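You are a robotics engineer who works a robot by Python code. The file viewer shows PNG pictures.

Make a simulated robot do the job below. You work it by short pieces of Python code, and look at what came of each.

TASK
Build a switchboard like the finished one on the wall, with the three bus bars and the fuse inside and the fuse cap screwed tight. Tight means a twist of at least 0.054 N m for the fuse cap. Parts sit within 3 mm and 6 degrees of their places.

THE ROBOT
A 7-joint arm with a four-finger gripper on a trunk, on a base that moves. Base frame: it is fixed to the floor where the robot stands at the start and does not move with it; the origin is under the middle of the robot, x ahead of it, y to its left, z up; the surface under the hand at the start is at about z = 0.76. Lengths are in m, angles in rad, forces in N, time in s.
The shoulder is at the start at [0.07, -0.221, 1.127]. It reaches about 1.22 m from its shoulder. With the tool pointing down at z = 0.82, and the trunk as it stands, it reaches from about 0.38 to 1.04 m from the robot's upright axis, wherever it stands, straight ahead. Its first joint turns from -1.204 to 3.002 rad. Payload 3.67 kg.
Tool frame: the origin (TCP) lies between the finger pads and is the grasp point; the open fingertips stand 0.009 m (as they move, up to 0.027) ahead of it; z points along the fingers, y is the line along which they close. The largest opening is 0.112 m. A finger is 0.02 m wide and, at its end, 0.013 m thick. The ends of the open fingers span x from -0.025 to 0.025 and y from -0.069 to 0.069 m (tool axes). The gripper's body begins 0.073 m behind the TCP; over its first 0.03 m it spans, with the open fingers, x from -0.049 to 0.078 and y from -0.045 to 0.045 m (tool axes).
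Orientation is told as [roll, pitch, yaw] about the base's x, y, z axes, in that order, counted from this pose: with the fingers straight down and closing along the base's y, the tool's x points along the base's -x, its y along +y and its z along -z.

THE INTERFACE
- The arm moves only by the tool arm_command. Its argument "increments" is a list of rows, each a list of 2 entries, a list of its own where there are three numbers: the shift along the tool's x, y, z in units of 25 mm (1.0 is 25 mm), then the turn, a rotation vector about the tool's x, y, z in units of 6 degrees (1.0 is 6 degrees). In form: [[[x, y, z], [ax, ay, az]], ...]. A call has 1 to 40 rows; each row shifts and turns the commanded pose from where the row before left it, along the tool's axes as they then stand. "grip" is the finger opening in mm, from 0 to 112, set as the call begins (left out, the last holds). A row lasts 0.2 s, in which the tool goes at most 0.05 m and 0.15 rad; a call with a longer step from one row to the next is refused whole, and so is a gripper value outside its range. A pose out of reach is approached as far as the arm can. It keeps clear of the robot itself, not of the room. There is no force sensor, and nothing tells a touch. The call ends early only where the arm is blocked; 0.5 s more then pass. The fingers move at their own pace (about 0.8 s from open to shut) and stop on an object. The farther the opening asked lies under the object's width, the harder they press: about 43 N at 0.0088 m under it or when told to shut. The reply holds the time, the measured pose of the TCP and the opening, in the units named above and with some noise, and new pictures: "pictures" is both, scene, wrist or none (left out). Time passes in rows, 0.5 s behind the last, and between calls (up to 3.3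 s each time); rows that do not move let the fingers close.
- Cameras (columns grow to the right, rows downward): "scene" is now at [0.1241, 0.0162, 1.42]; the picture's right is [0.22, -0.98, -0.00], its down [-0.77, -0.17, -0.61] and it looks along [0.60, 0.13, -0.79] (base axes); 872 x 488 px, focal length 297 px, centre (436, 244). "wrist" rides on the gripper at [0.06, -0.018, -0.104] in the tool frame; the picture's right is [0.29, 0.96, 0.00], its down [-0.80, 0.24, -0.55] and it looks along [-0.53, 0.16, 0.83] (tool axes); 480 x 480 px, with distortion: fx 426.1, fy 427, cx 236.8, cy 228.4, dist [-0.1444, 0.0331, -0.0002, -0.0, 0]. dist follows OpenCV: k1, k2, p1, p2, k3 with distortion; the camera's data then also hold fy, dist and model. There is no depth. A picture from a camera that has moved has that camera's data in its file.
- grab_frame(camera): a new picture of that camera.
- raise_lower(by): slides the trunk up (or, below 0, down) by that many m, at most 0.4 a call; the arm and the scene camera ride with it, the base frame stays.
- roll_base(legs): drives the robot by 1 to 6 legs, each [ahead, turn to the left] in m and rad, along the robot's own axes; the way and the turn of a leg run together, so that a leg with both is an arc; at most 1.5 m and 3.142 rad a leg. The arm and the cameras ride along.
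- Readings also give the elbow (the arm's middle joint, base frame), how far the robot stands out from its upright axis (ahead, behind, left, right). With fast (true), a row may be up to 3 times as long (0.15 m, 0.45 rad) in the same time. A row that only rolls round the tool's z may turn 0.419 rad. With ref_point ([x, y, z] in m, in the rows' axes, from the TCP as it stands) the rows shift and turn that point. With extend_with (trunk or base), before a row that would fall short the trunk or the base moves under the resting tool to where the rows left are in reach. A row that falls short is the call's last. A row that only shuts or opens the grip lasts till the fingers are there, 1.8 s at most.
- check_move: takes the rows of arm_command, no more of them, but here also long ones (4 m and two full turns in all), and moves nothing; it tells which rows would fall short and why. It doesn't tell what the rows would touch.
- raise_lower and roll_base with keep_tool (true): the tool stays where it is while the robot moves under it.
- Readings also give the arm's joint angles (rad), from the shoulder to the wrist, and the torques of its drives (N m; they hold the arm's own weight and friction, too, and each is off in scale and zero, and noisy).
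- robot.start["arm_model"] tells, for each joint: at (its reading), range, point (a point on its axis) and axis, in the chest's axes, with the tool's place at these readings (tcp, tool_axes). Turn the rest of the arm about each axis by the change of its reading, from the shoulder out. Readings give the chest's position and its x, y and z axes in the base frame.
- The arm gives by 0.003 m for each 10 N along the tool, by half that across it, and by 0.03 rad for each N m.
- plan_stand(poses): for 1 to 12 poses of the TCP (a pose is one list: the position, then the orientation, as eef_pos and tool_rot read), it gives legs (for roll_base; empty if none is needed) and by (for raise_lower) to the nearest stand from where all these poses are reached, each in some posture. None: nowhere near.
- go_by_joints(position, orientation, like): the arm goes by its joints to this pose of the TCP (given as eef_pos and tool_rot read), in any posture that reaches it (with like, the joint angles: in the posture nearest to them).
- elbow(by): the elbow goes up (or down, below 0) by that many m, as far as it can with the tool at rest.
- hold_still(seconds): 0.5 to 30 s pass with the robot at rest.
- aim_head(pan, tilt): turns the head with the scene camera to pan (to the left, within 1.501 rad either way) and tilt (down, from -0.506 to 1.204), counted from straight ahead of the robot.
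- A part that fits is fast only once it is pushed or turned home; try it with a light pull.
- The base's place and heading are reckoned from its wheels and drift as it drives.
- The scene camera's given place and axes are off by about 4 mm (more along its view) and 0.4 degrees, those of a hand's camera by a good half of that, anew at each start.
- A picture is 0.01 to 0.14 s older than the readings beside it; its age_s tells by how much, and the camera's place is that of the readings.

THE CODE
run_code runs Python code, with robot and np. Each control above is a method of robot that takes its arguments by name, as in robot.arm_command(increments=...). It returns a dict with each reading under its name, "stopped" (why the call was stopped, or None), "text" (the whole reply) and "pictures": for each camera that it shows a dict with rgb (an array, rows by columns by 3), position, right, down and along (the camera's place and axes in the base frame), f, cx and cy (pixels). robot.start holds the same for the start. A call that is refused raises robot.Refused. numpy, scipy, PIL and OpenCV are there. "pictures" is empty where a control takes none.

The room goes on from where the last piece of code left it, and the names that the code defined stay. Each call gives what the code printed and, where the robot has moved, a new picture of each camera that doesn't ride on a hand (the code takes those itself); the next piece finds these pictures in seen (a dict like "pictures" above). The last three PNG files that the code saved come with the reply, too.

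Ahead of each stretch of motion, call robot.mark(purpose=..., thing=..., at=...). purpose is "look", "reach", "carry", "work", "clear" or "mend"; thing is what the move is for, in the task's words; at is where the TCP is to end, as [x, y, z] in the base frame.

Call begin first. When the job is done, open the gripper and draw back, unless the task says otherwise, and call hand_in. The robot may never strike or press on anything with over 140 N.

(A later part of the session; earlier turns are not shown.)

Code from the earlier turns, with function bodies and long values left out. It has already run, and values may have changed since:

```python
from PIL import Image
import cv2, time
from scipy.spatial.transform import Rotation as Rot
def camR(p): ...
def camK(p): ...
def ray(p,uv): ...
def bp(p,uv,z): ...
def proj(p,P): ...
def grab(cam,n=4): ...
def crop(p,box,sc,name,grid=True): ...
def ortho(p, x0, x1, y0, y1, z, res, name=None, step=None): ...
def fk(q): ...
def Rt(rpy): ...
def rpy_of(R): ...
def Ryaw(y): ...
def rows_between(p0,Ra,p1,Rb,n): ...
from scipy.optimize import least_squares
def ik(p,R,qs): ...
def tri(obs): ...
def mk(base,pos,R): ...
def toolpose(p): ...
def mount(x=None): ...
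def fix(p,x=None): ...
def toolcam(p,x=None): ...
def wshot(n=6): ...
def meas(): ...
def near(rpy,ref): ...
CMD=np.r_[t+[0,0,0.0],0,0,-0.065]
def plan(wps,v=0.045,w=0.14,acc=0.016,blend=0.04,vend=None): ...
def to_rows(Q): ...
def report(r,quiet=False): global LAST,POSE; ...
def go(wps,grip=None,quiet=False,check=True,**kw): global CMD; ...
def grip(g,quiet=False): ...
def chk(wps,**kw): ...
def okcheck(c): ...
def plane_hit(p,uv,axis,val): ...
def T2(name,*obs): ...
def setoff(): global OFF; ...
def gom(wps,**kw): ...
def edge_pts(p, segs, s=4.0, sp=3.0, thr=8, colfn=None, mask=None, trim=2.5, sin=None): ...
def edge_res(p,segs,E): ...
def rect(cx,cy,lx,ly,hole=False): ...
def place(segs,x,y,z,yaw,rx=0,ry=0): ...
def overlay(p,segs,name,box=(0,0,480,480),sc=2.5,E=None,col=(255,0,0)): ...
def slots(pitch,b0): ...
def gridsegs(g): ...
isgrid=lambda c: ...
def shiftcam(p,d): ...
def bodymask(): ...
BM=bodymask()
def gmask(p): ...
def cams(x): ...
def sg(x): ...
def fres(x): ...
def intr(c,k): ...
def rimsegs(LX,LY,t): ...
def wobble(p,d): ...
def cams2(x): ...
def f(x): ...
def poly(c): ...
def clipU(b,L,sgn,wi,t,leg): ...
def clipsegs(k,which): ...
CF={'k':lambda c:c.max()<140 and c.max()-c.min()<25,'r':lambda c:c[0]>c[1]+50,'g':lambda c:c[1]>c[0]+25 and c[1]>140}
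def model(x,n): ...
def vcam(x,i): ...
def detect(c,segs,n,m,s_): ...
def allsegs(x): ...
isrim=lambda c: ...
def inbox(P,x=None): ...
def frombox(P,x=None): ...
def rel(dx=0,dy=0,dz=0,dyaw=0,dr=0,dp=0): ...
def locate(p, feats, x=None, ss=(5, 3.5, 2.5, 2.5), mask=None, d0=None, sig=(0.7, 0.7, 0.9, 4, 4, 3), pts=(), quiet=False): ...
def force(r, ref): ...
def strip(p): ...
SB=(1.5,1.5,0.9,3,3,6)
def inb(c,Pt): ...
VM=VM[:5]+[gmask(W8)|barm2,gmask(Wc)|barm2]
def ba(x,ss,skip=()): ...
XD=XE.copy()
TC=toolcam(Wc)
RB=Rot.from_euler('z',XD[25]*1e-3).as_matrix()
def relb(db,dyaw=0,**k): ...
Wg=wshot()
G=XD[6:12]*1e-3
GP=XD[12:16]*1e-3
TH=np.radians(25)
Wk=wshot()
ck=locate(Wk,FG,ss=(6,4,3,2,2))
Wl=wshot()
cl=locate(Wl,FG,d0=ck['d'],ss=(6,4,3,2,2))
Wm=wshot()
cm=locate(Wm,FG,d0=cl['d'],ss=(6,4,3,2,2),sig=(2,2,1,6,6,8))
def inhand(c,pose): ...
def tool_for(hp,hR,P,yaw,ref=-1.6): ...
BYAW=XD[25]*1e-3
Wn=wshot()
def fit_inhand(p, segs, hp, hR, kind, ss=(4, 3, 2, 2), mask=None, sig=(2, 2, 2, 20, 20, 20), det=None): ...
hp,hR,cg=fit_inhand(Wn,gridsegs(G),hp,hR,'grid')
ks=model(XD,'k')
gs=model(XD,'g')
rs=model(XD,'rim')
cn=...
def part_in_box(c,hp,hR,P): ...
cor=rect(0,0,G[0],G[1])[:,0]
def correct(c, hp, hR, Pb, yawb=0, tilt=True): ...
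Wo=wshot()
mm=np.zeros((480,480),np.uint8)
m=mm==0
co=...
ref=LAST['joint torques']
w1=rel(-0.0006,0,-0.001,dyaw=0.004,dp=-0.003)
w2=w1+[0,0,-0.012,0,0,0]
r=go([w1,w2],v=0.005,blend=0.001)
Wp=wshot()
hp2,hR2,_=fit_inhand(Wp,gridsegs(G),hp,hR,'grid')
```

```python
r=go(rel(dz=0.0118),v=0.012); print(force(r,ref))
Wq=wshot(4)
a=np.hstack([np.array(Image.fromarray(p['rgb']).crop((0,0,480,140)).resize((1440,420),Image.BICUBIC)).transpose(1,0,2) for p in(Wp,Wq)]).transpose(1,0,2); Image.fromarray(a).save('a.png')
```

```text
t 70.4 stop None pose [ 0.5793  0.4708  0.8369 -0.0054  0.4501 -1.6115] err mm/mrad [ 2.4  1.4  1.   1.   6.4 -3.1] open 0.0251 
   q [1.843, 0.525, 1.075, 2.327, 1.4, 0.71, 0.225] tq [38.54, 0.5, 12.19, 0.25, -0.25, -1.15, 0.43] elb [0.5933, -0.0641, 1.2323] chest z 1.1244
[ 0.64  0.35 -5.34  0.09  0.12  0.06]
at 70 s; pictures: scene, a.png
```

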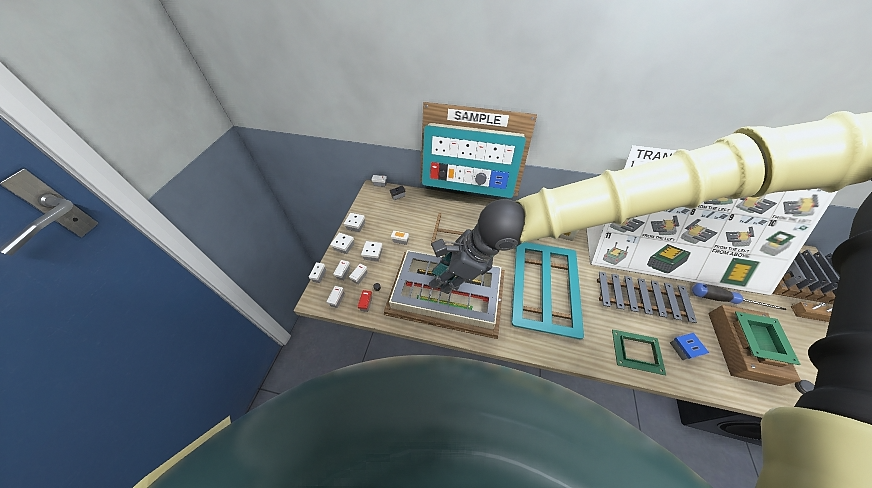

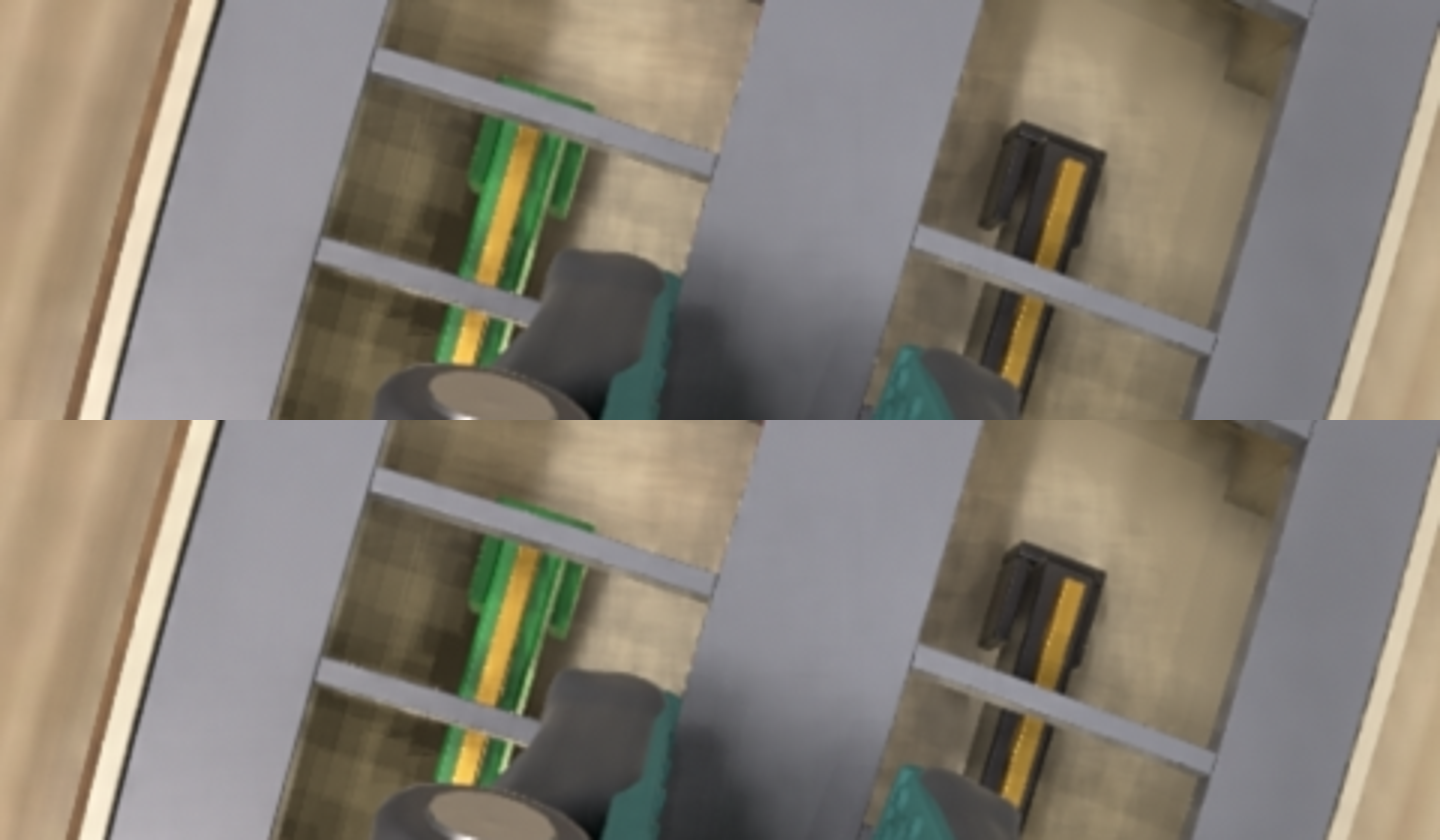

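```python
ZF=0.7875
def fit_face(p,x,y,yaw,lx,ly,colfn,z=None,ss=(8,5,3,2),free=False,mask=None,quiet=False,zs=0.0003,thr=8):
    z=ZF if z is None else z; m=gmask(p) if mask is None else mask
    v=np.array([x,y,z,yaw,lx,ly])*1e3; v0=v.copy()
    sgs=lambda v:place(rect(0,0,v[4]*1e-3,v[5]*1e-3),*(v[:4]*1e-3))
    for s_ in ss:
        E=edge_pts(p,sgs(v),s=s_,sin=s_,colfn=colfn,mask=m,thr=thr)
        sig=np.array([5,5,zs*1e3,200]+([3,3] if free else [.05,.05]))
        v=least_squares(lambda v:np.r_[edge_res(p,sgs(v),E)/0.5,(v-v0)/sig],v,loss='soft_l1').x
    if not quiet: print('face',v.round(1),np.bincount(E[:,0].astype(int),minlength=4),round(float(np.median(abs(edge_res(p,sgs(v),E)))),2))
    return v*1e-3,sgs(v),E
isblue=lambda c:c[2]>c[0]+60
print(bp(Wg,[[348,118],[446,108.5],[436,193]],ZF))
c_=bp(Wg,[[348,118],[436,193]],ZF).mean(0)
U,sgU,E=fit_face(Wg,c_[0],c_[1],0.38,0.044,0.044,isblue,free=True); overlay(Wg,sgU,'b.png',box=(320,70,480,230),sc=6,E=E)
robot.mark(purpose='clear',thing='grid frame',at=[0.579,0.47,0.88])
go(rel(dz=-0.004),v=0.012,quiet=True)
grip(56,True)
TIP=0.0258; ZG=ZF-0.007+TIP
OFF=np.array([0.0012,0.001,0.0015,0,0,0.001])
robot.mark(purpose='reach',thing='USB module',at=[float(U[0]),float(U[1]),ZG])
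uy=-np.pi/2+U[3]
gom([[0.579,0.47,0.88,0,TH,-1.608],[0.59,0.17,0.885,0,0.15,-1.4],[U[0],U[1],0.875,0,0,uy],[U[0],U[1],ZG+0.03,0,0,uy]],blend=[0.03,0.12,0.03])
Wr=wshot(); U2,sgU,E=fit_face(Wr,*U[[0,1,3,4,5]],isblue,free=True); overlay(Wr,sgU,'a.png',E=E)
```

```text
[[ 0.4943 -0.055   0.7875]
 [ 0.5354 -0.0391  0.7875]
 [ 0.5511 -0.0789  0.7875]]
face [523.  -67.3 787.5 392.3  44.   43.7] [10 28 32  9] 0.11
t 75.7 stop None pose [ 0.5225 -0.069   0.8353 -0.0011  0.0019 -1.182 ] err mm/mrad [ 0.7 -0.6  0.5 -1.1  1.9 -2.5] open 0.0561 
   q [2.239, 1.676, 0.763, 2.344, 1.426, 1.517, -1.325] tq [10.7, -22.98, 10.46, 1.65, -0.08, 0.05, 0.46] elb [0.1147, -0.3219, 1.089] chest z 1.1276
face [521.7 -69.3 787.5 393.3  44.2  43.5] [34 34 39 23] 0.1
at 76 s; pictures: scene, b.png, a.png
```

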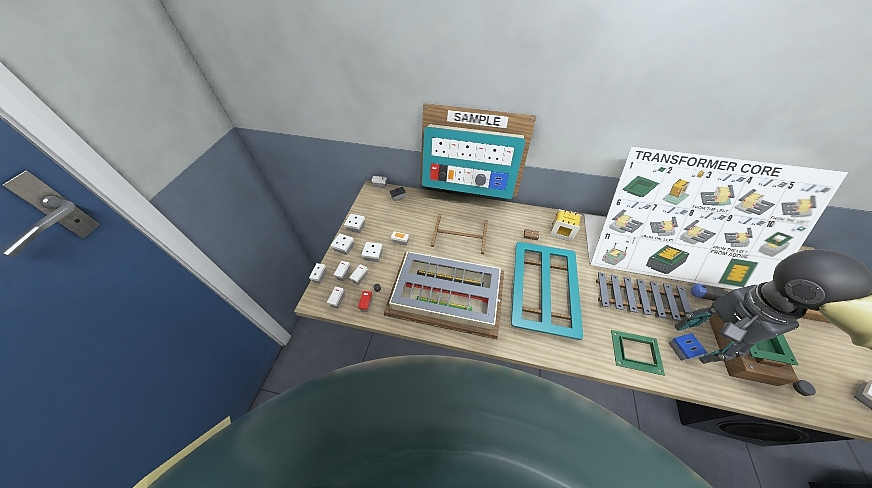

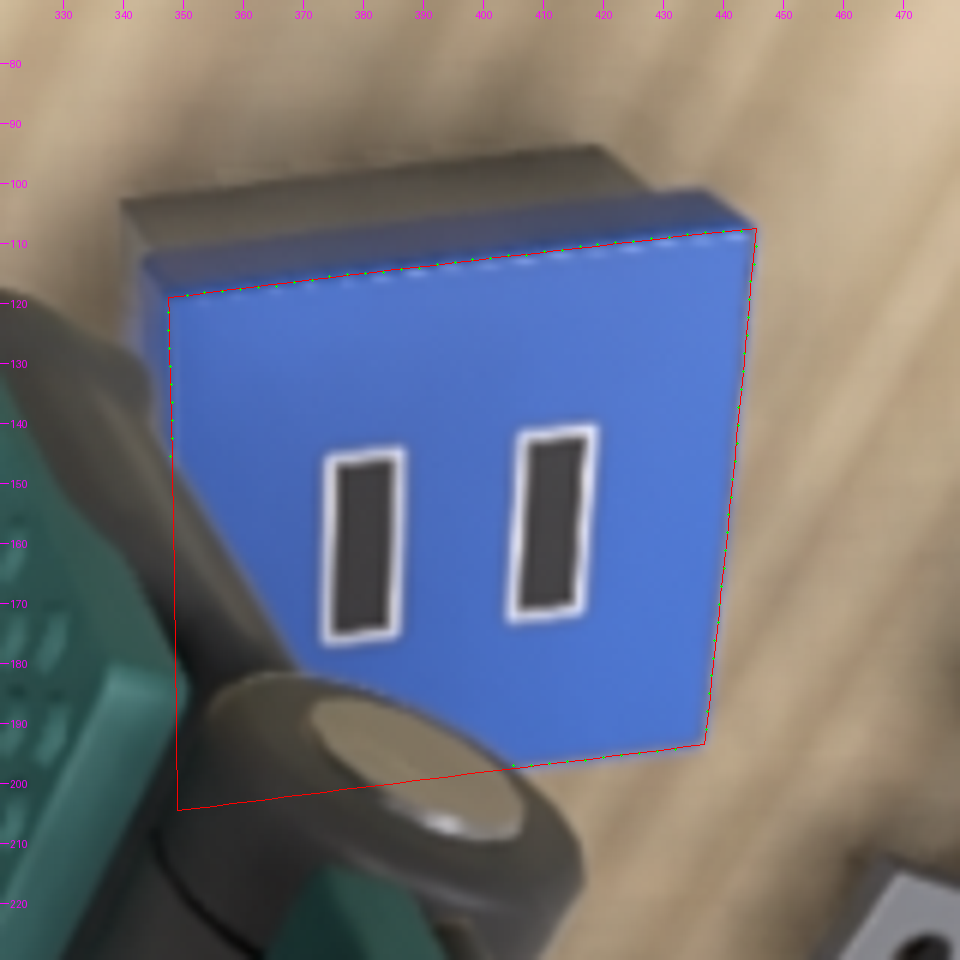

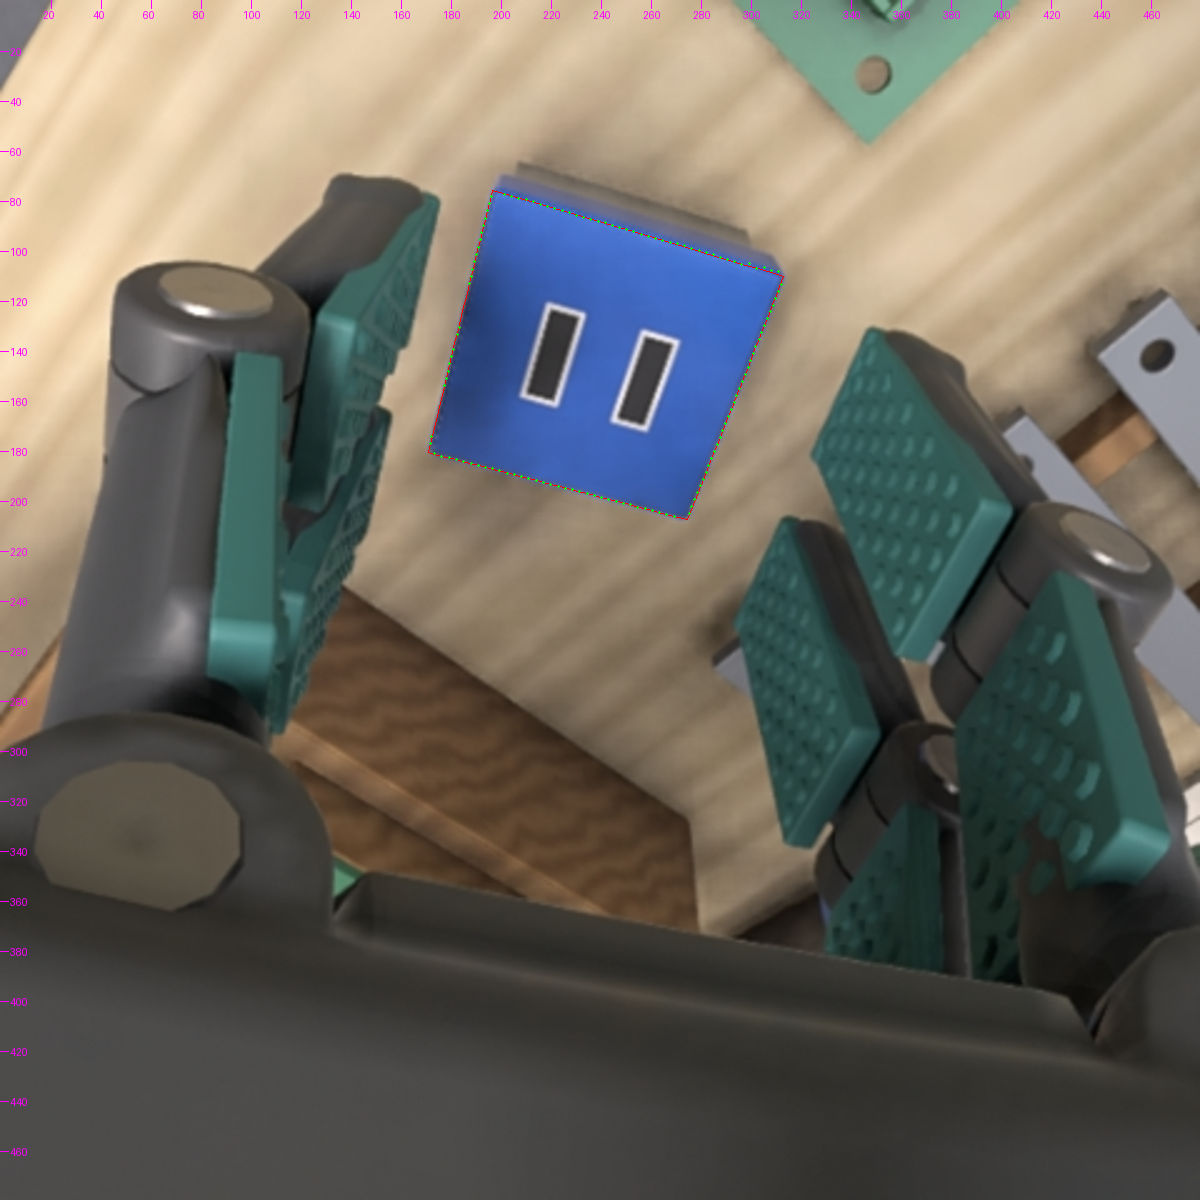

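```python
def inface(P,U): return (np.array(P)-U[:3])@Rot.from_euler('z',U[3]).as_matrix()
for z in(0.781,0.780,0.779,0.778): print(z,inface(bp(Wg,[[436.8,100.5],[343,112]],z),U).ravel())
for z in(0.760,0.7615,0.763): print(z,inface(bp(Wg,[[419,93.5],[339.5,102.5]],z),U).ravel(),inface(bp(Wr,[[298.5,91.5],[207,63.8]],z),U2).ravel())
print('tips at 56',plane_hit(TC,[[175.5,79],[347,130]],0,0.025),plane_hit(TC,[[347,130],[323.5,182],[293,250]],1,0.028))
```

```text
0.781 [ 0.0206  0.0232 -0.0065 -0.0226  0.023  -0.0065]
0.78 [ 0.021   0.0228 -0.0075 -0.0224  0.0227 -0.0075]
0.779 [ 0.0215  0.0225 -0.0085 -0.0222  0.0223 -0.0085]
0.778 [ 0.0219  0.0221 -0.0095 -0.022   0.0219 -0.0095]
0.76 [ 0.0202  0.0204 -0.0275 -0.0199  0.0206 -0.0275] [ 0.0204  0.0205 -0.0275 -0.0198  0.0206 -0.0275]
0.7615 [ 0.0197  0.0209 -0.026  -0.0202  0.0211 -0.026 ] [ 0.0201  0.0209 -0.026  -0.0198  0.0209 -0.026 ]
0.763 [ 0.0191  0.0214 -0.0245 -0.0205  0.0216 -0.0245] [ 0.0198  0.0212 -0.0245 -0.0198  0.0213 -0.0245]
tips at 56 [[ 0.025  -0.0283  0.0241]
 [ 0.025   0.028   0.0248]] [[ 0.025   0.028   0.0247]
 [ 0.0053  0.028   0.0247]
 [-0.0245  0.028   0.024 ]]
at 76 s; pictures: none, as the robot has not moved
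```

```python
def grasp_at(U,yaw,z=None,**k):
    setoff(); o=OFF.copy(); o[3:5]=0; o[2]=max(o[2],0.0012)
    go(np.array([U[0],U[1],ZG if z is None else z,0,0,yaw])-o,vend=(0.012,0.01),**k); return grip(0)
grasp_at(U2,-np.pi/2+U2[3])
Ws=wshot()
def det_face(colfn,thr=8):
    return lambda c,segs,m,s_:edge_pts(c,segs,s=s_,sin=s_,colfn=colfn,mask=m,thr=thr)
def hand_fit(p,U,colfn,lx=0.0442,ly=0.0436,mask=None,thr=8,ss=(6,4,3,2)):
    c=fix(p); hp,hR=inhand(c,U); hp[1]=0; hR=np.array([[0,1,0],[1,0,0],[0,0,-1.]])
    return fit_inhand(p,rect(0,0,lx,ly),hp,hR,None,ss=ss,sig=(.3,2,1.5,10,10,10),det=det_face(colfn,thr),mask=mask)
hp,hR,ch=hand_fit(Ws,U2,isblue); print(hp,hR); overlay(ch,rect(0,0,0.0442,0.0436),'a.png',E=ch['E'])
```

```text
t 77.0 stop None pose [ 0.5233 -0.0682  0.8061 -0.0022  0.0029 -1.1748] err mm/mrad [ 2.3  0.4  1.  -2.2  2.9  0.2] open 0.0561 
   q [2.208, 1.665, 0.719, 2.33, 1.382, 1.456, -1.33] tq [11.84, -20.89, 10.85, 2.62, 0.05, 0.14, 0.38] elb [0.1196, -0.3224, 1.0953] chest z 1.1276
t 77.9 stop None pose [ 0.5237 -0.0681  0.8052 -0.0006  0.0054 -1.1747] err mm/mrad [ 2.6  0.6  0.1 -0.6  5.4  0.3] open 0.045 
   q [2.208, 1.667, 0.719, 2.328, 1.382, 1.454, -1.333] tq [11.26, -21.99, 10.49, 2.33, -0.1, 0.1, 0.44] elb [0.1173, -0.3245, 1.0895] chest z 1.1276
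in hand [  0.1   1.1  -0.9   4.7   5.5 -13.7] 78 0.17
[0.0007 0.0001 0.0185] [[-0.0137  0.9999 -0.0047]
 [ 0.9999  0.0137  0.0055]
 [ 0.0055 -0.0047 -1.    ]]
at 78 s; pictures: scene, a.png
```

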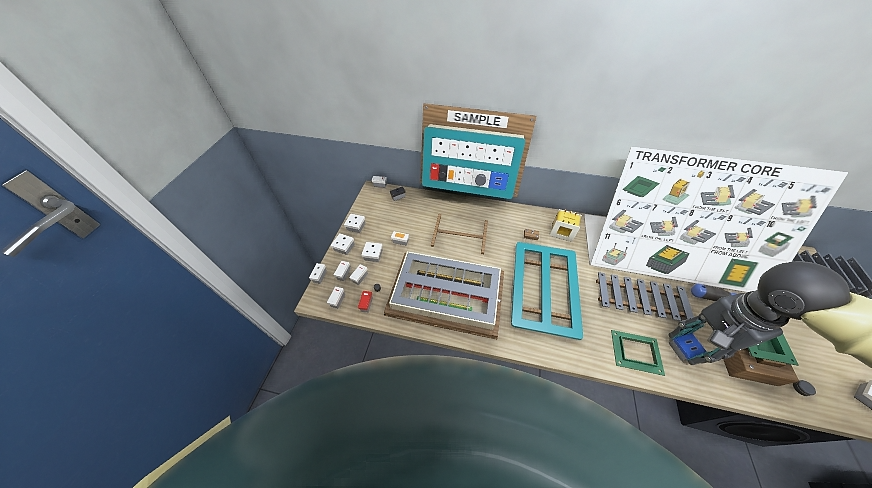

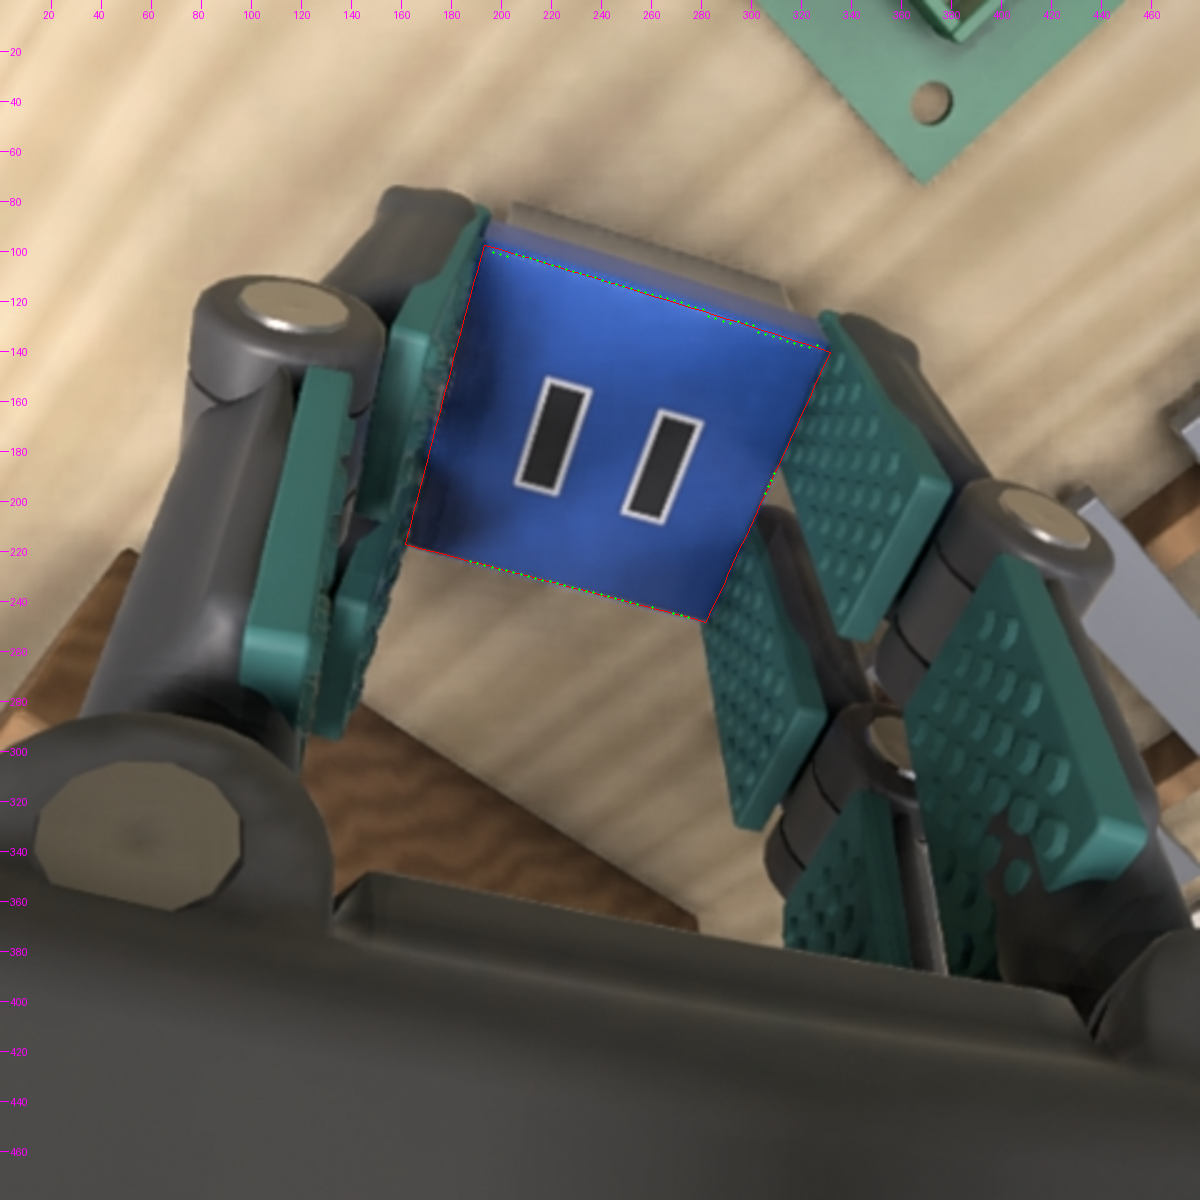

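```python
ZGRID=0.8038; PITCH=G[2]; B0=G[3]
HR0=np.array([[0,1,0],[1,0,0],[0,0,-1.]])
GB=place(gridsegs(G),XD[22]*1e-3,XD[23]*1e-3,ZGRID,BYAW); FGB=[(GB,'grid')]
BSH=np.array([0.0003,-0.0002,0])     # where the box last stood against its model
def hover_pose(b,a,hp,h=0.006,hR=HR0,ref=-1.6):
    return tool_for(hp,hR,frombox([b,a,ZGRID+h+0.027])+BSH,BYAW,ref)
slot=(-B0,-3.5*PITCH); hp=np.array([0.0007,0,0.0185])
tg=hover_pose(*slot,hp); print(tg)
robot.mark(purpose='carry',thing='USB module',at=[float(tg[0]),float(tg[1]),0.831])
OFF=np.array([0.0012,0.0008,0.0015,0,0,0.001])
gom([[U2[0],U2[1],0.88,0,0,-1.2],[0.56,0.15,0.885,0,0,-1.45],tg+[0,0,0.03,0,0,0],tg],blend=[0.04,0.1,0.025],vend=(0.01,0.012))
Wt_=wshot()
def held_mask(p,hp,lx,ly):
    m=np.zeros((480,480),np.uint8); P=[[hp[0]+sx*(ly/2+.001),sy*(lx/2+.001),hp[2]+z] for sx in(-1,1) for sy in(-1,1) for z in(-0.001,0.009)]+[[hp[0]+sx*(ly/2-.001),sy*(lx/2-.002),hp[2]+0.0275] for sx in(-1,1) for sy in(-1,1)]
    cv2.fillConvexPoly(m,cv2.convexHull(proj(TC,P).astype(np.int32)),1); return gmask(p)|(cv2.dilate(m,np.ones((5,5)))>0)
ct=locate(Wt_,FGB,ss=(8,5,3,2,2),mask=held_mask(Wt_,hp,0.045,0.0444),sig=SB); overlay(ct,GB,'a.png',E=ct['E'][0])
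crop(Wt_,(170,50,350,160),7,'b.png')
```

```text
[ 0.5409  0.3862  0.8553  0.      0.     -1.633 ]
t 81.8 stop None pose [ 0.5427  0.3862  0.8558 -0.0026 -0.0016 -1.6338] err mm/mrad [ 3.   0.8  2.  -2.6 -1.6  0.2] open 0.045 
   q [1.969, 0.473, 1.059, 2.396, 1.593, 1.1, 0.257] tq [35.38, 0.12, 8.64, -1.38, -0.12, 0.02, 0.36] elb [0.5904, -0.0415, 1.2944] chest z 1.1273
wobble [-0.8 -0.9  0.1  5.5  0.7  4.3] [('grid', 163, 0.37)] tcp [0.5417 0.3865 0.8559] [-0.0037  0.0039 -1.6296]
at 82 s; pictures: scene, a.png, b.png
```

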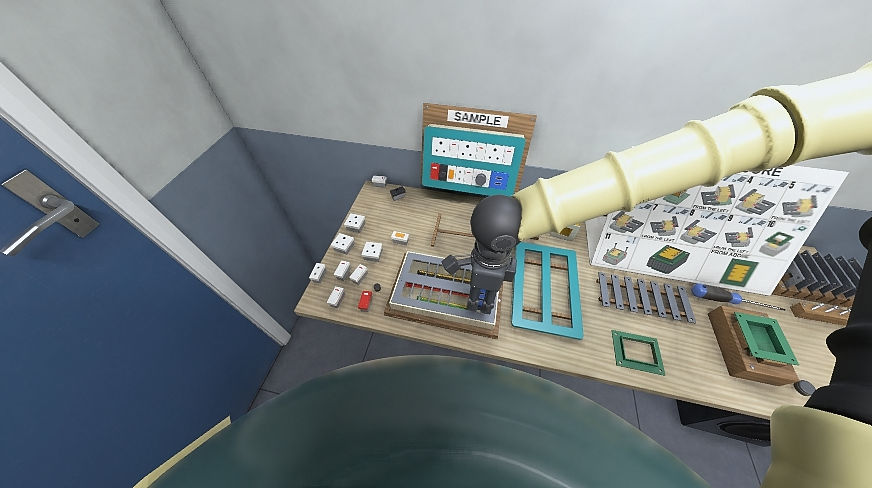

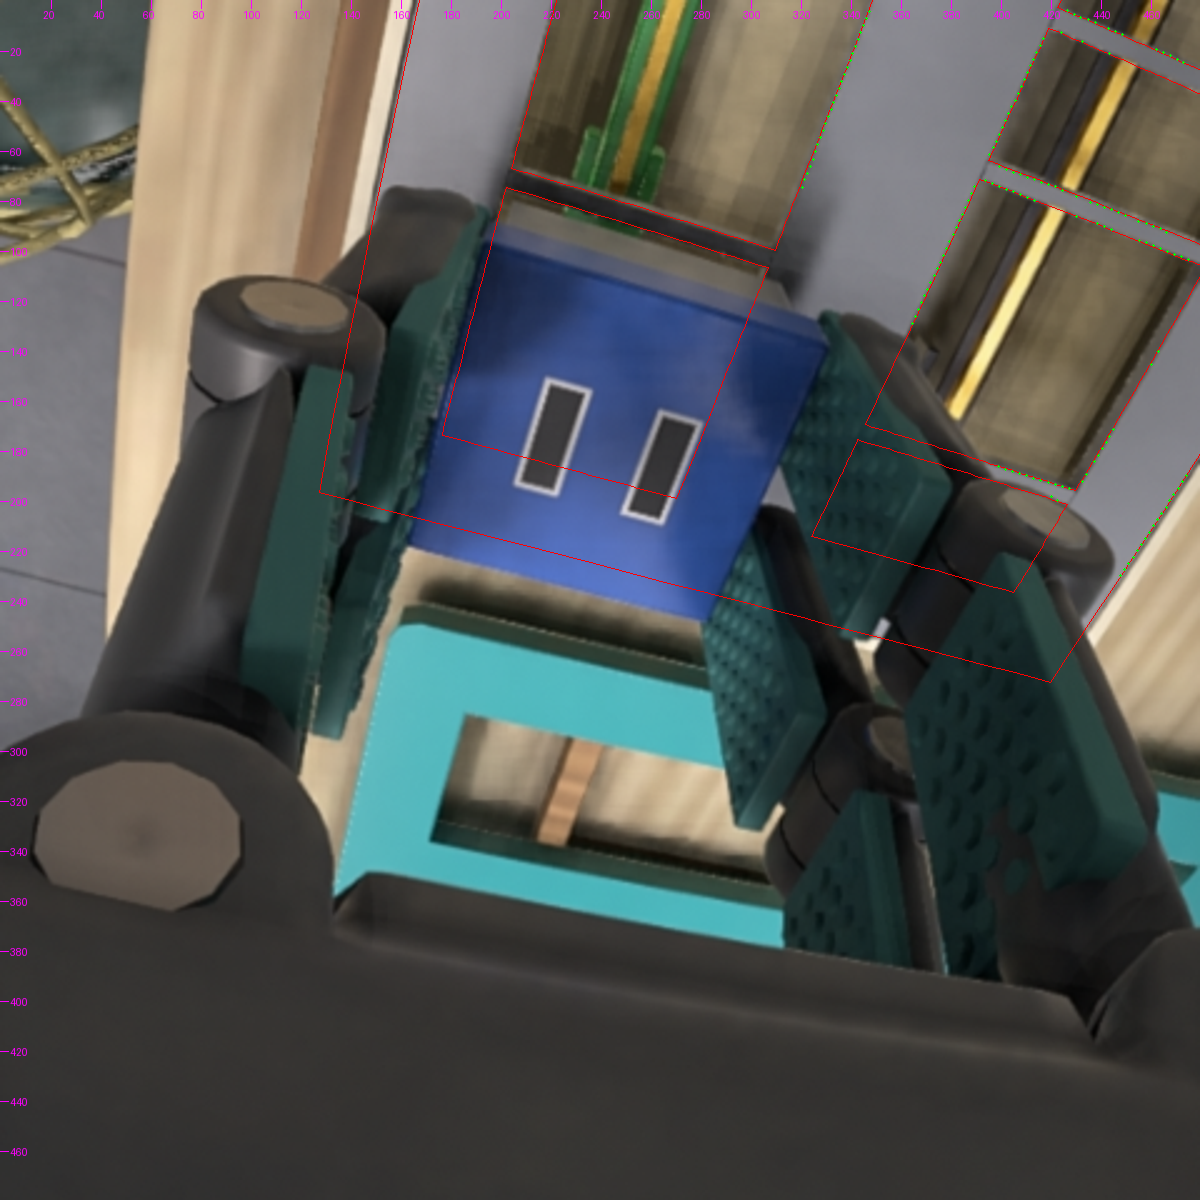

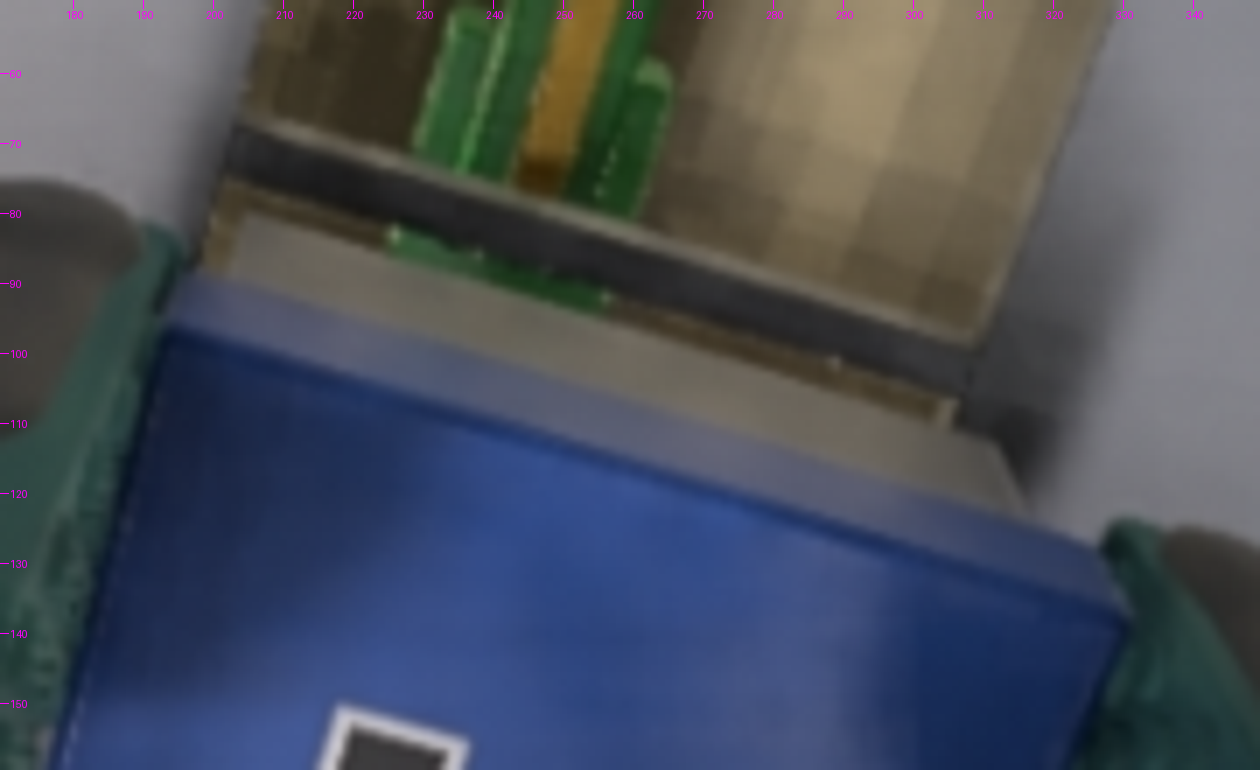

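```python
def polymask(polys,dil=5):
    m=np.zeros((480,480),np.uint8)
    for p in polys: cv2.fillPoly(m,[np.array(p,np.int32)],1)
    return (cv2.dilate(m,np.ones((dil,dil)))>0)|(cv2.dilate(BM.astype(np.uint8),np.ones((5,5)))>0)
FM45=polymask([[(152,73),(195,80),(196,92),(165,220),(140,298),(120,300),(100,290),(30,285),(75,150),(76,118),(100,108),(128,108),(148,90)],[(327,122),(352,125),(368,140),(370,155),(397,190),(425,192),(447,220),(437,250),(464,320),(480,372),(480,480),(310,480),(312,365),(293,330),(280,250),(311,188)]])
isgrid=lambda c:(c[2]>c[0]+1.0) and (c[2]>c[1]+0.5) and (c.max()-c.min())<0.17*c.max()+3
def held_mask(hp,lx,ly,hR=HR0,fm=None):
    m=np.zeros((480,480),np.uint8); P=np.array([[sx*lx/2,sy*ly/2,z] for sx in(-1,1) for sy in(-1,1) for z in(0.001,-0.009)]+[[sx*0.020,sy*(ly/2-.0017),-0.027] for sx in(-1,1) for sy in(-1,1)])@hR.T+hp
    cv2.fillConvexPoly(m,cv2.convexHull(proj(TC,P).astype(np.int32)),1); return (FM45 if fm is None else fm)|(cv2.dilate(m,np.ones((3,3)))>0)
def detect(c,segs,n,m,s_):
    if n=='grid': return edge_pts(c,segs,s=s_,sin=max(2,min(s_,3)),colfn=isgrid,mask=m,thr=4)
    if n=='rim': return edge_pts(c,segs,s=s_,sin=max(1.5,s_-1.5),colfn=isrim,mask=m,thr=6)
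    return edge_pts(c,segs,s=s_,sin=max(1.5,s_-1.5),sp=2,trim=1.5,colfn=CF[n],mask=m if n!='k' else None,thr=6)
ct=locate(Wt_,FGB,ss=(6,4,3,2,2),mask=held_mask(hp,0.045,0.0444),sig=SB); overlay(ct,GB,'a.png',E=ct['E'][0],box=(140,0,480,240),sc=4)
for z in(0.0445,0.0455,0.0465):
    Pt=plane_hit(TC,[[204.5,79.5],[312,112.3]],2,z); print(z,Pt.ravel(),(inb(ct,Pt)-[slot[0],slot[1],ZGRID]).ravel())
print(inb(ct,hp+[0,0,0.027])-[slot[0],slot[1],ZGRID])
```

```text
wobble [ 0.9  0.1 -0.   1.8  6.4  2.9] [('grid', 214, 0.3)] tcp [0.5422 0.3867 0.8557] [-0.0092 -0.0002 -1.631 ]
0.0445 [ 0.0219 -0.0199  0.0445  0.0218  0.0202  0.0445] [-0.0188  0.0215  0.0076  0.0214  0.0215  0.0072]
0.0455 [ 0.0216 -0.0199  0.0455  0.0215  0.0205  0.0455] [-0.0188  0.0213  0.0066  0.0217  0.0213  0.0062]
0.0465 [ 0.0213 -0.0199  0.0465  0.0213  0.0208  0.0465] [-0.0188  0.021   0.0056  0.0219  0.021   0.0052]
[0.0012 0.0004 0.0064]
at 82 s; pictures: a.png
```

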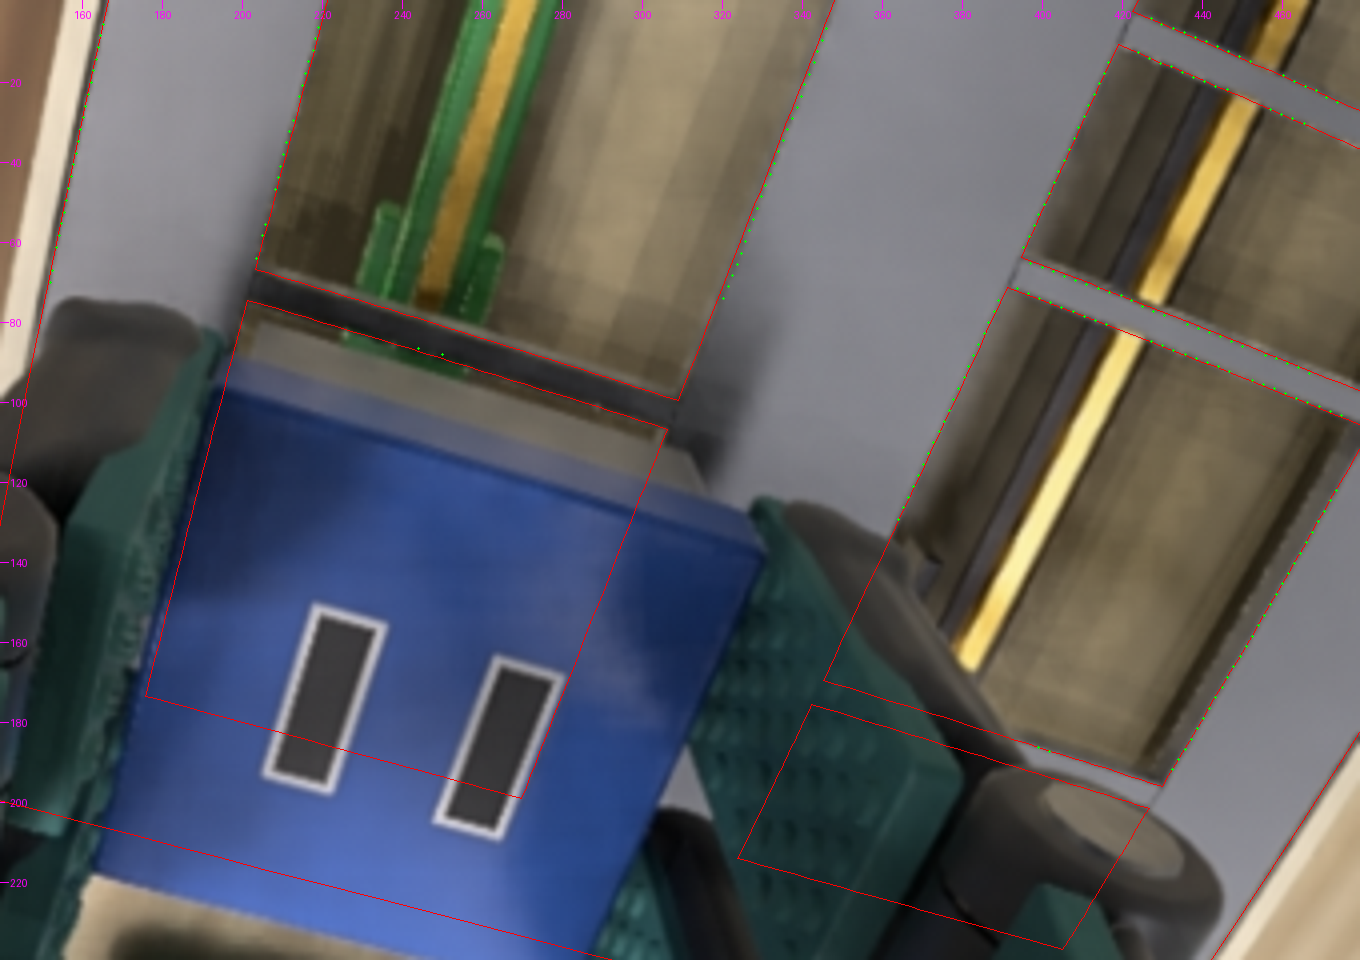

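```python
def camin(c,P,yaw):  # camera in a part's frame
    Rz=Rot.from_euler('z',yaw).as_matrix(); return mk(c,Rz.T@(c['position']-P),Rz.T@camR(c))
gv=[camin(ck,GP[:3],GP[3]),camin(cl,GP[:3],GP[3]),camin(cm,GP[:3],GP[3]),cg,camin(ct,frombox([0,0,ZGRID]),BYAW),camin(vcam(XD,3),GP[:3],GP[3]),camin(vcam(XD,1),GP[:3],GP[3])]
gm=[gmask(Wk),gmask(Wl),gmask(Wm),gmask(Wn),held_mask(hp,0.045,0.0444),VM[3],VM[1]]
def mv(c,d): return mk(c,c['position']+d[:3]*1e-3,Rot.from_rotvec(d[3:]*1e-3).as_matrix()@camR(c))
y=np.r_[G*1e3,np.zeros(6*len(gv))]
for it in range(3):
    Eg=[edge_pts(mv(c,y[6+6*i:12+6*i]),gridsegs(y[:6]*1e-3),s=2.5,sin=2.5,colfn=isgrid,mask=m,thr=9) for i,(c,m) in enumerate(zip(gv,gm))]
    f=lambda y:np.r_[np.concatenate([edge_res(mv(c,y[6+6*i:12+6*i]),gridsegs(y[:6]*1e-3),E) for i,(c,E) in enumerate(zip(gv,Eg))])/0.3,(y[2]-22.5)/0.001,y[6:]/10]
    y=least_squares(f,y,loss='soft_l1').x
print(y[:6].round(2)); print(y[6:].reshape(-1,6).round(1))
for i,(c,E) in enumerate(zip(gv,Eg)):
    r_=edge_res(mv(c,y[6+6*i:12+6*i]),gridsegs(y[:6]*1e-3),E); k=E[:,0].astype(int)
    print(i,len(E),np.median(abs(r_)).round(2),[(j,round(float(np.median(r_[(k>=4)&(k%4==j)])),2)) for j in range(4) if ((k>=4)&(k%4==j)).sum()>3])
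```

```text
[142.67 233.14  22.5   33.    41.13   2.76]
[[ 0.3 -0.1  0.9  1.   2.1  0. ]
 [ 0.2 -0.2  0.7  2.   1.8  0.4]
 [ 0.2 -0.1  0.7  0.8  1.9  0.1]
 [-0.5  0.3  0.7 -1.2 -2.  -1.1]
 [-0.8  0.2  0.2 -1.5 -3.7 -0.6]
 [-0.4  0.6  1.1 -0.3  1.4 -0.6]
 [-1.4  0.7  0.9 -0.2 -1.6 -0.1]]
0 472 0.1 [(0, -0.02), (1, -0.15), (2, -0.04), (3, -0.05)]
1 438 0.1 [(0, -0.01), (1, -0.03), (2, -0.02), (3, 0.01)]
2 406 0.08 [(0, -0.02), (1, -0.06), (2, -0.02), (3, -0.02)]
3 374 0.14 [(0, 0.16), (1, -0.01), (2, 0.16), (3, 0.03)]
4 213 0.19 [(0, 0.03), (1, 0.16), (2, 0.09), (3, 0.2)]
5 390 0.11 [(0, -0.1), (1, -0.1), (2, -0.1), (3, -0.17)]
6 260 0.09 [(0, -0.03), (1, -0.07), (2, -0.09), (3, -0.04)]
at 82 s; pictures: none, as the robot has not moved
```

```python
G=y[:6]*1e-3; PITCH=G[2]; B0=G[3]
GB=place(gridsegs(G),XD[22]*1e-3,XD[23]*1e-3,ZGRID,BYAW); FGB=[(GB,'grid')]
def detect(c,segs,n,m,s_):
    if n=='grid': return edge_pts(c,segs,s=s_,sin=max(2.5,min(s_,3)),colfn=isgrid,mask=m,thr=7)
    if n=='rim': return edge_pts(c,segs,s=s_,sin=max(1.5,s_-1.5),colfn=isrim,mask=m,thr=6)
    return edge_pts(c,segs,s=s_,sin=max(1.5,s_-1.5),sp=2,trim=1.5,colfn=CF[n],mask=m if n!='k' else None,thr=6)
slot=(-B0,-3.5*PITCH); hp=np.array([0.0010,0.0002,0.0187])
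SB=(1.5,1.5,0.8,3,3,6)
ct=locate(Wt_,FGB,ss=(5,3,2,2),mask=held_mask(hp,0.045,0.0444),sig=SB)
def body_off(c,hp,slot,hR=HR0):
    o=inb(c,hp+hR@[0,0,-0.027])-[slot[0],slot[1],ZGRID]; rv=Rot.from_matrix(RB.T@c['R']@hR).as_rotvec()
    print('body off mm',(o*1e3).round(2),'rot mrad',(rv*1e3).round(1)); return o,rv
o,rv=body_off(ct,hp,slot)
ref=LAST['joint torques']
w1=relb([-o[0],-o[1],-(o[2]-0.003)],dyaw=-rv[2]); w2=w1+[0,0,-0.007,0,0,0]
r=go([w1,w2],v=0.005,blend=0.001); print(force(r,ref))
Wu=wshot(); cu=locate(Wu,FGB,ss=(6,4,3,2,2),d0=ct['d'],mask=held_mask(hp,0.045,0.0444),sig=SB); body_off(cu,hp,slot)
overlay(cu,GB,'a.png',E=cu['E'][0],box=(140,0,480,260),sc=4)
```

```text
wobble [-0.7  0.4  0.3  0.2  1.2  3.1] [('grid', 227, 0.22)] tcp [0.5418 0.3867 0.856 ] [-0.0038 -0.0015 -1.6307]
body off mm [1.31 0.99 6.54] rot mrad [-1.5  3.8  2.3]
t 82.7 stop None pose [ 0.5414  0.3855  0.8448 -0.0026  0.0007 -1.6333] err mm/mrad [ 3.   1.   1.5 -2.6  0.7  2.9] open 0.045 
   q [1.955, 0.468, 1.044, 2.398, 1.564, 1.089, 0.267] tq [35.53, -0.3, 8.74, -1.13, 0.13, 0.27, 0.46] elb [0.5915, -0.0379, 1.2903] chest z 1.1273
[ 0.66 -0.01 -1.    0.27 -0.02  0.09]
wobble [-1.2 -0.  -0.2 -0.5 -1.8  3.7] [('grid', 206, 0.2)] tcp [0.5406 0.3853 0.8446] [-0.0007  0.0003 -1.6296]
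body off mm [ 0.36 -0.38 -4.89] rot mrad [0.3 0.7 3.4]
at 83 s; pictures: scene, a.png
```

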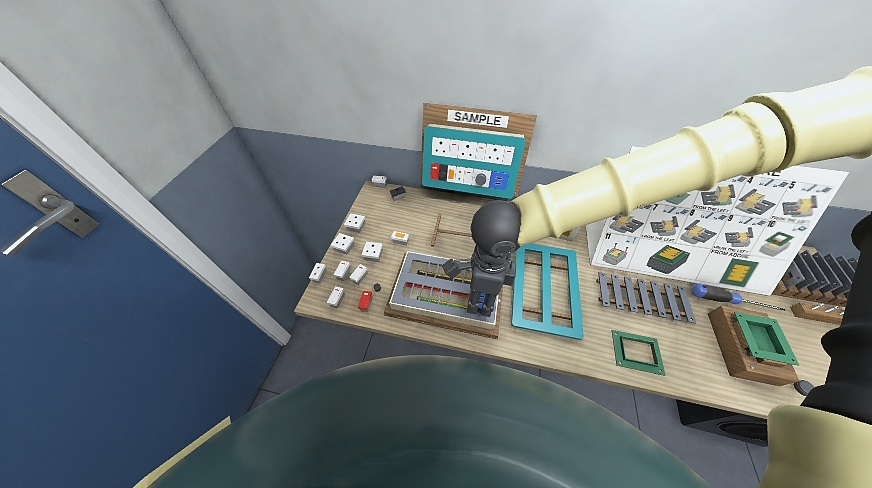

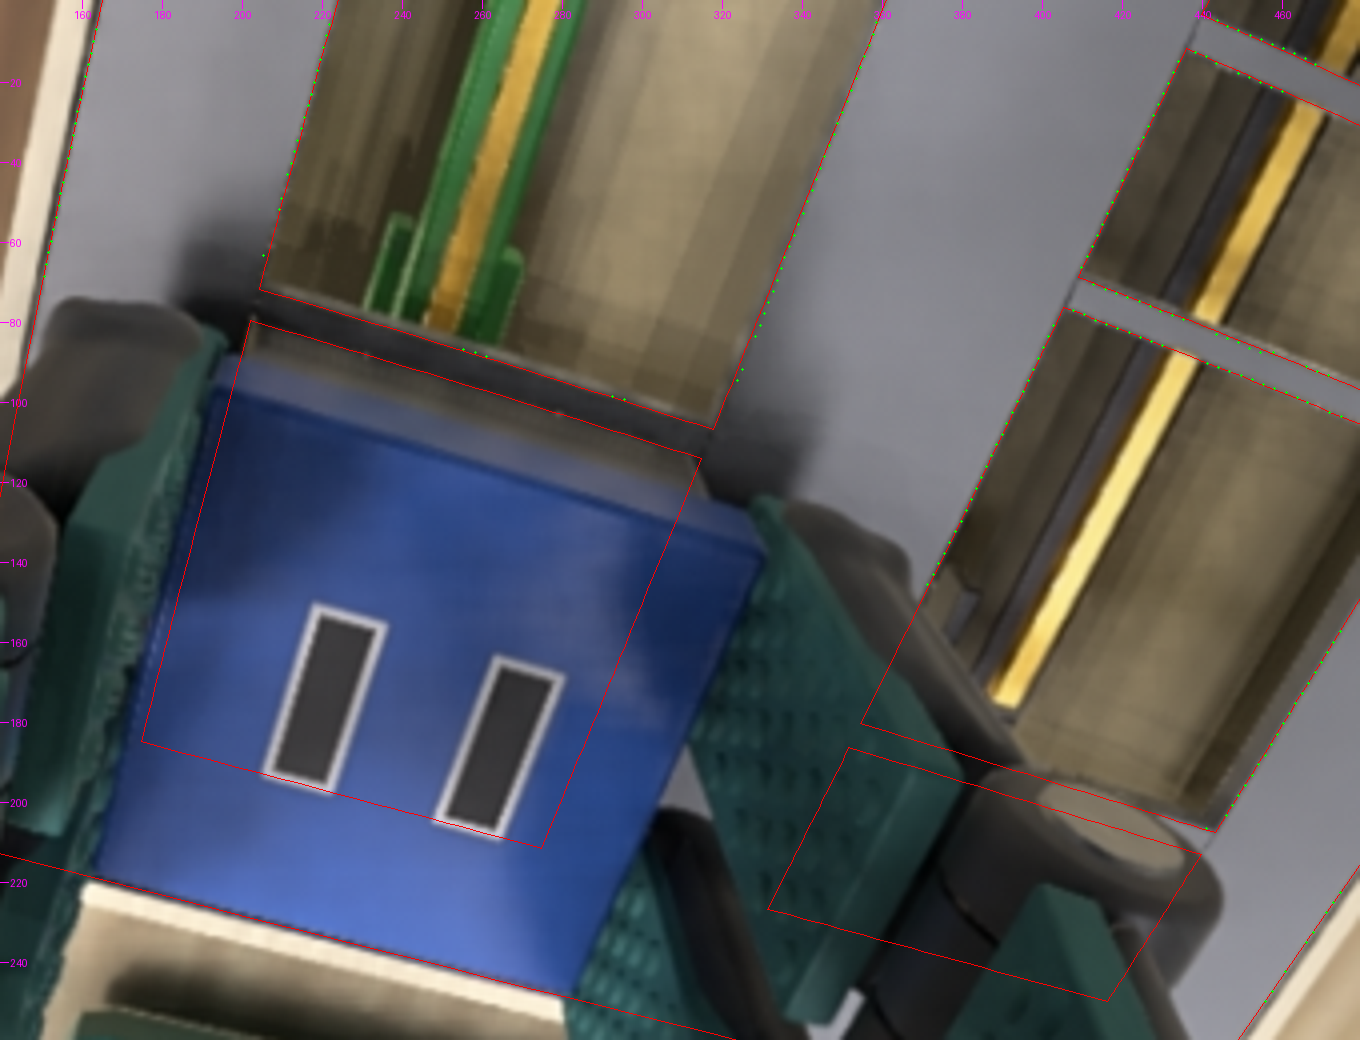

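```python
robot.mark(purpose='work',thing='USB module',at=[0.541,0.385,0.831])
r=go(rel(dz=-0.0131-0.008),v=0.008); print(force(r,ref))
Wv=wshot(); cv_=locate(Wv,FGB,ss=(6,4,3,2,2),d0=cu['d'],mask=held_mask(hp,0.045,0.0444),sig=SB); body_off(cv_,hp,slot)
overlay(cv_,GB,'a.png',E=cv_['E'][0],box=(140,0,480,280),sc=4)
```

```text
t 83.7 stop None pose [ 0.5403  0.385   0.8328  0.0019  0.0018 -1.6335] err mm/mrad [ 2.   0.5 10.7  1.9  1.8  2.8] open 0.045 
   q [1.937, 0.459, 1.025, 2.395, 1.529, 1.079, 0.283] tq [25.96, -3.49, 0.34, -0.84, -0.14, -0.49, 0.45] elb [0.5946, -0.0366, 1.2824] chest z 1.1275
[ 1.55 -3.01 26.2   0.17  0.27  0.07]
wobble [ 0.8  2.3 -0.2 -7.6  3.6  3. ] [('grid', 244, 0.16)] tcp [0.5403 0.3856 0.8326] [-0.0012 -0.006  -1.6305]
body off mm [  0.02  -0.43 -16.86] rot mrad [-6.   1.2  2.5]
at 84 s; pictures: scene, a.png
```

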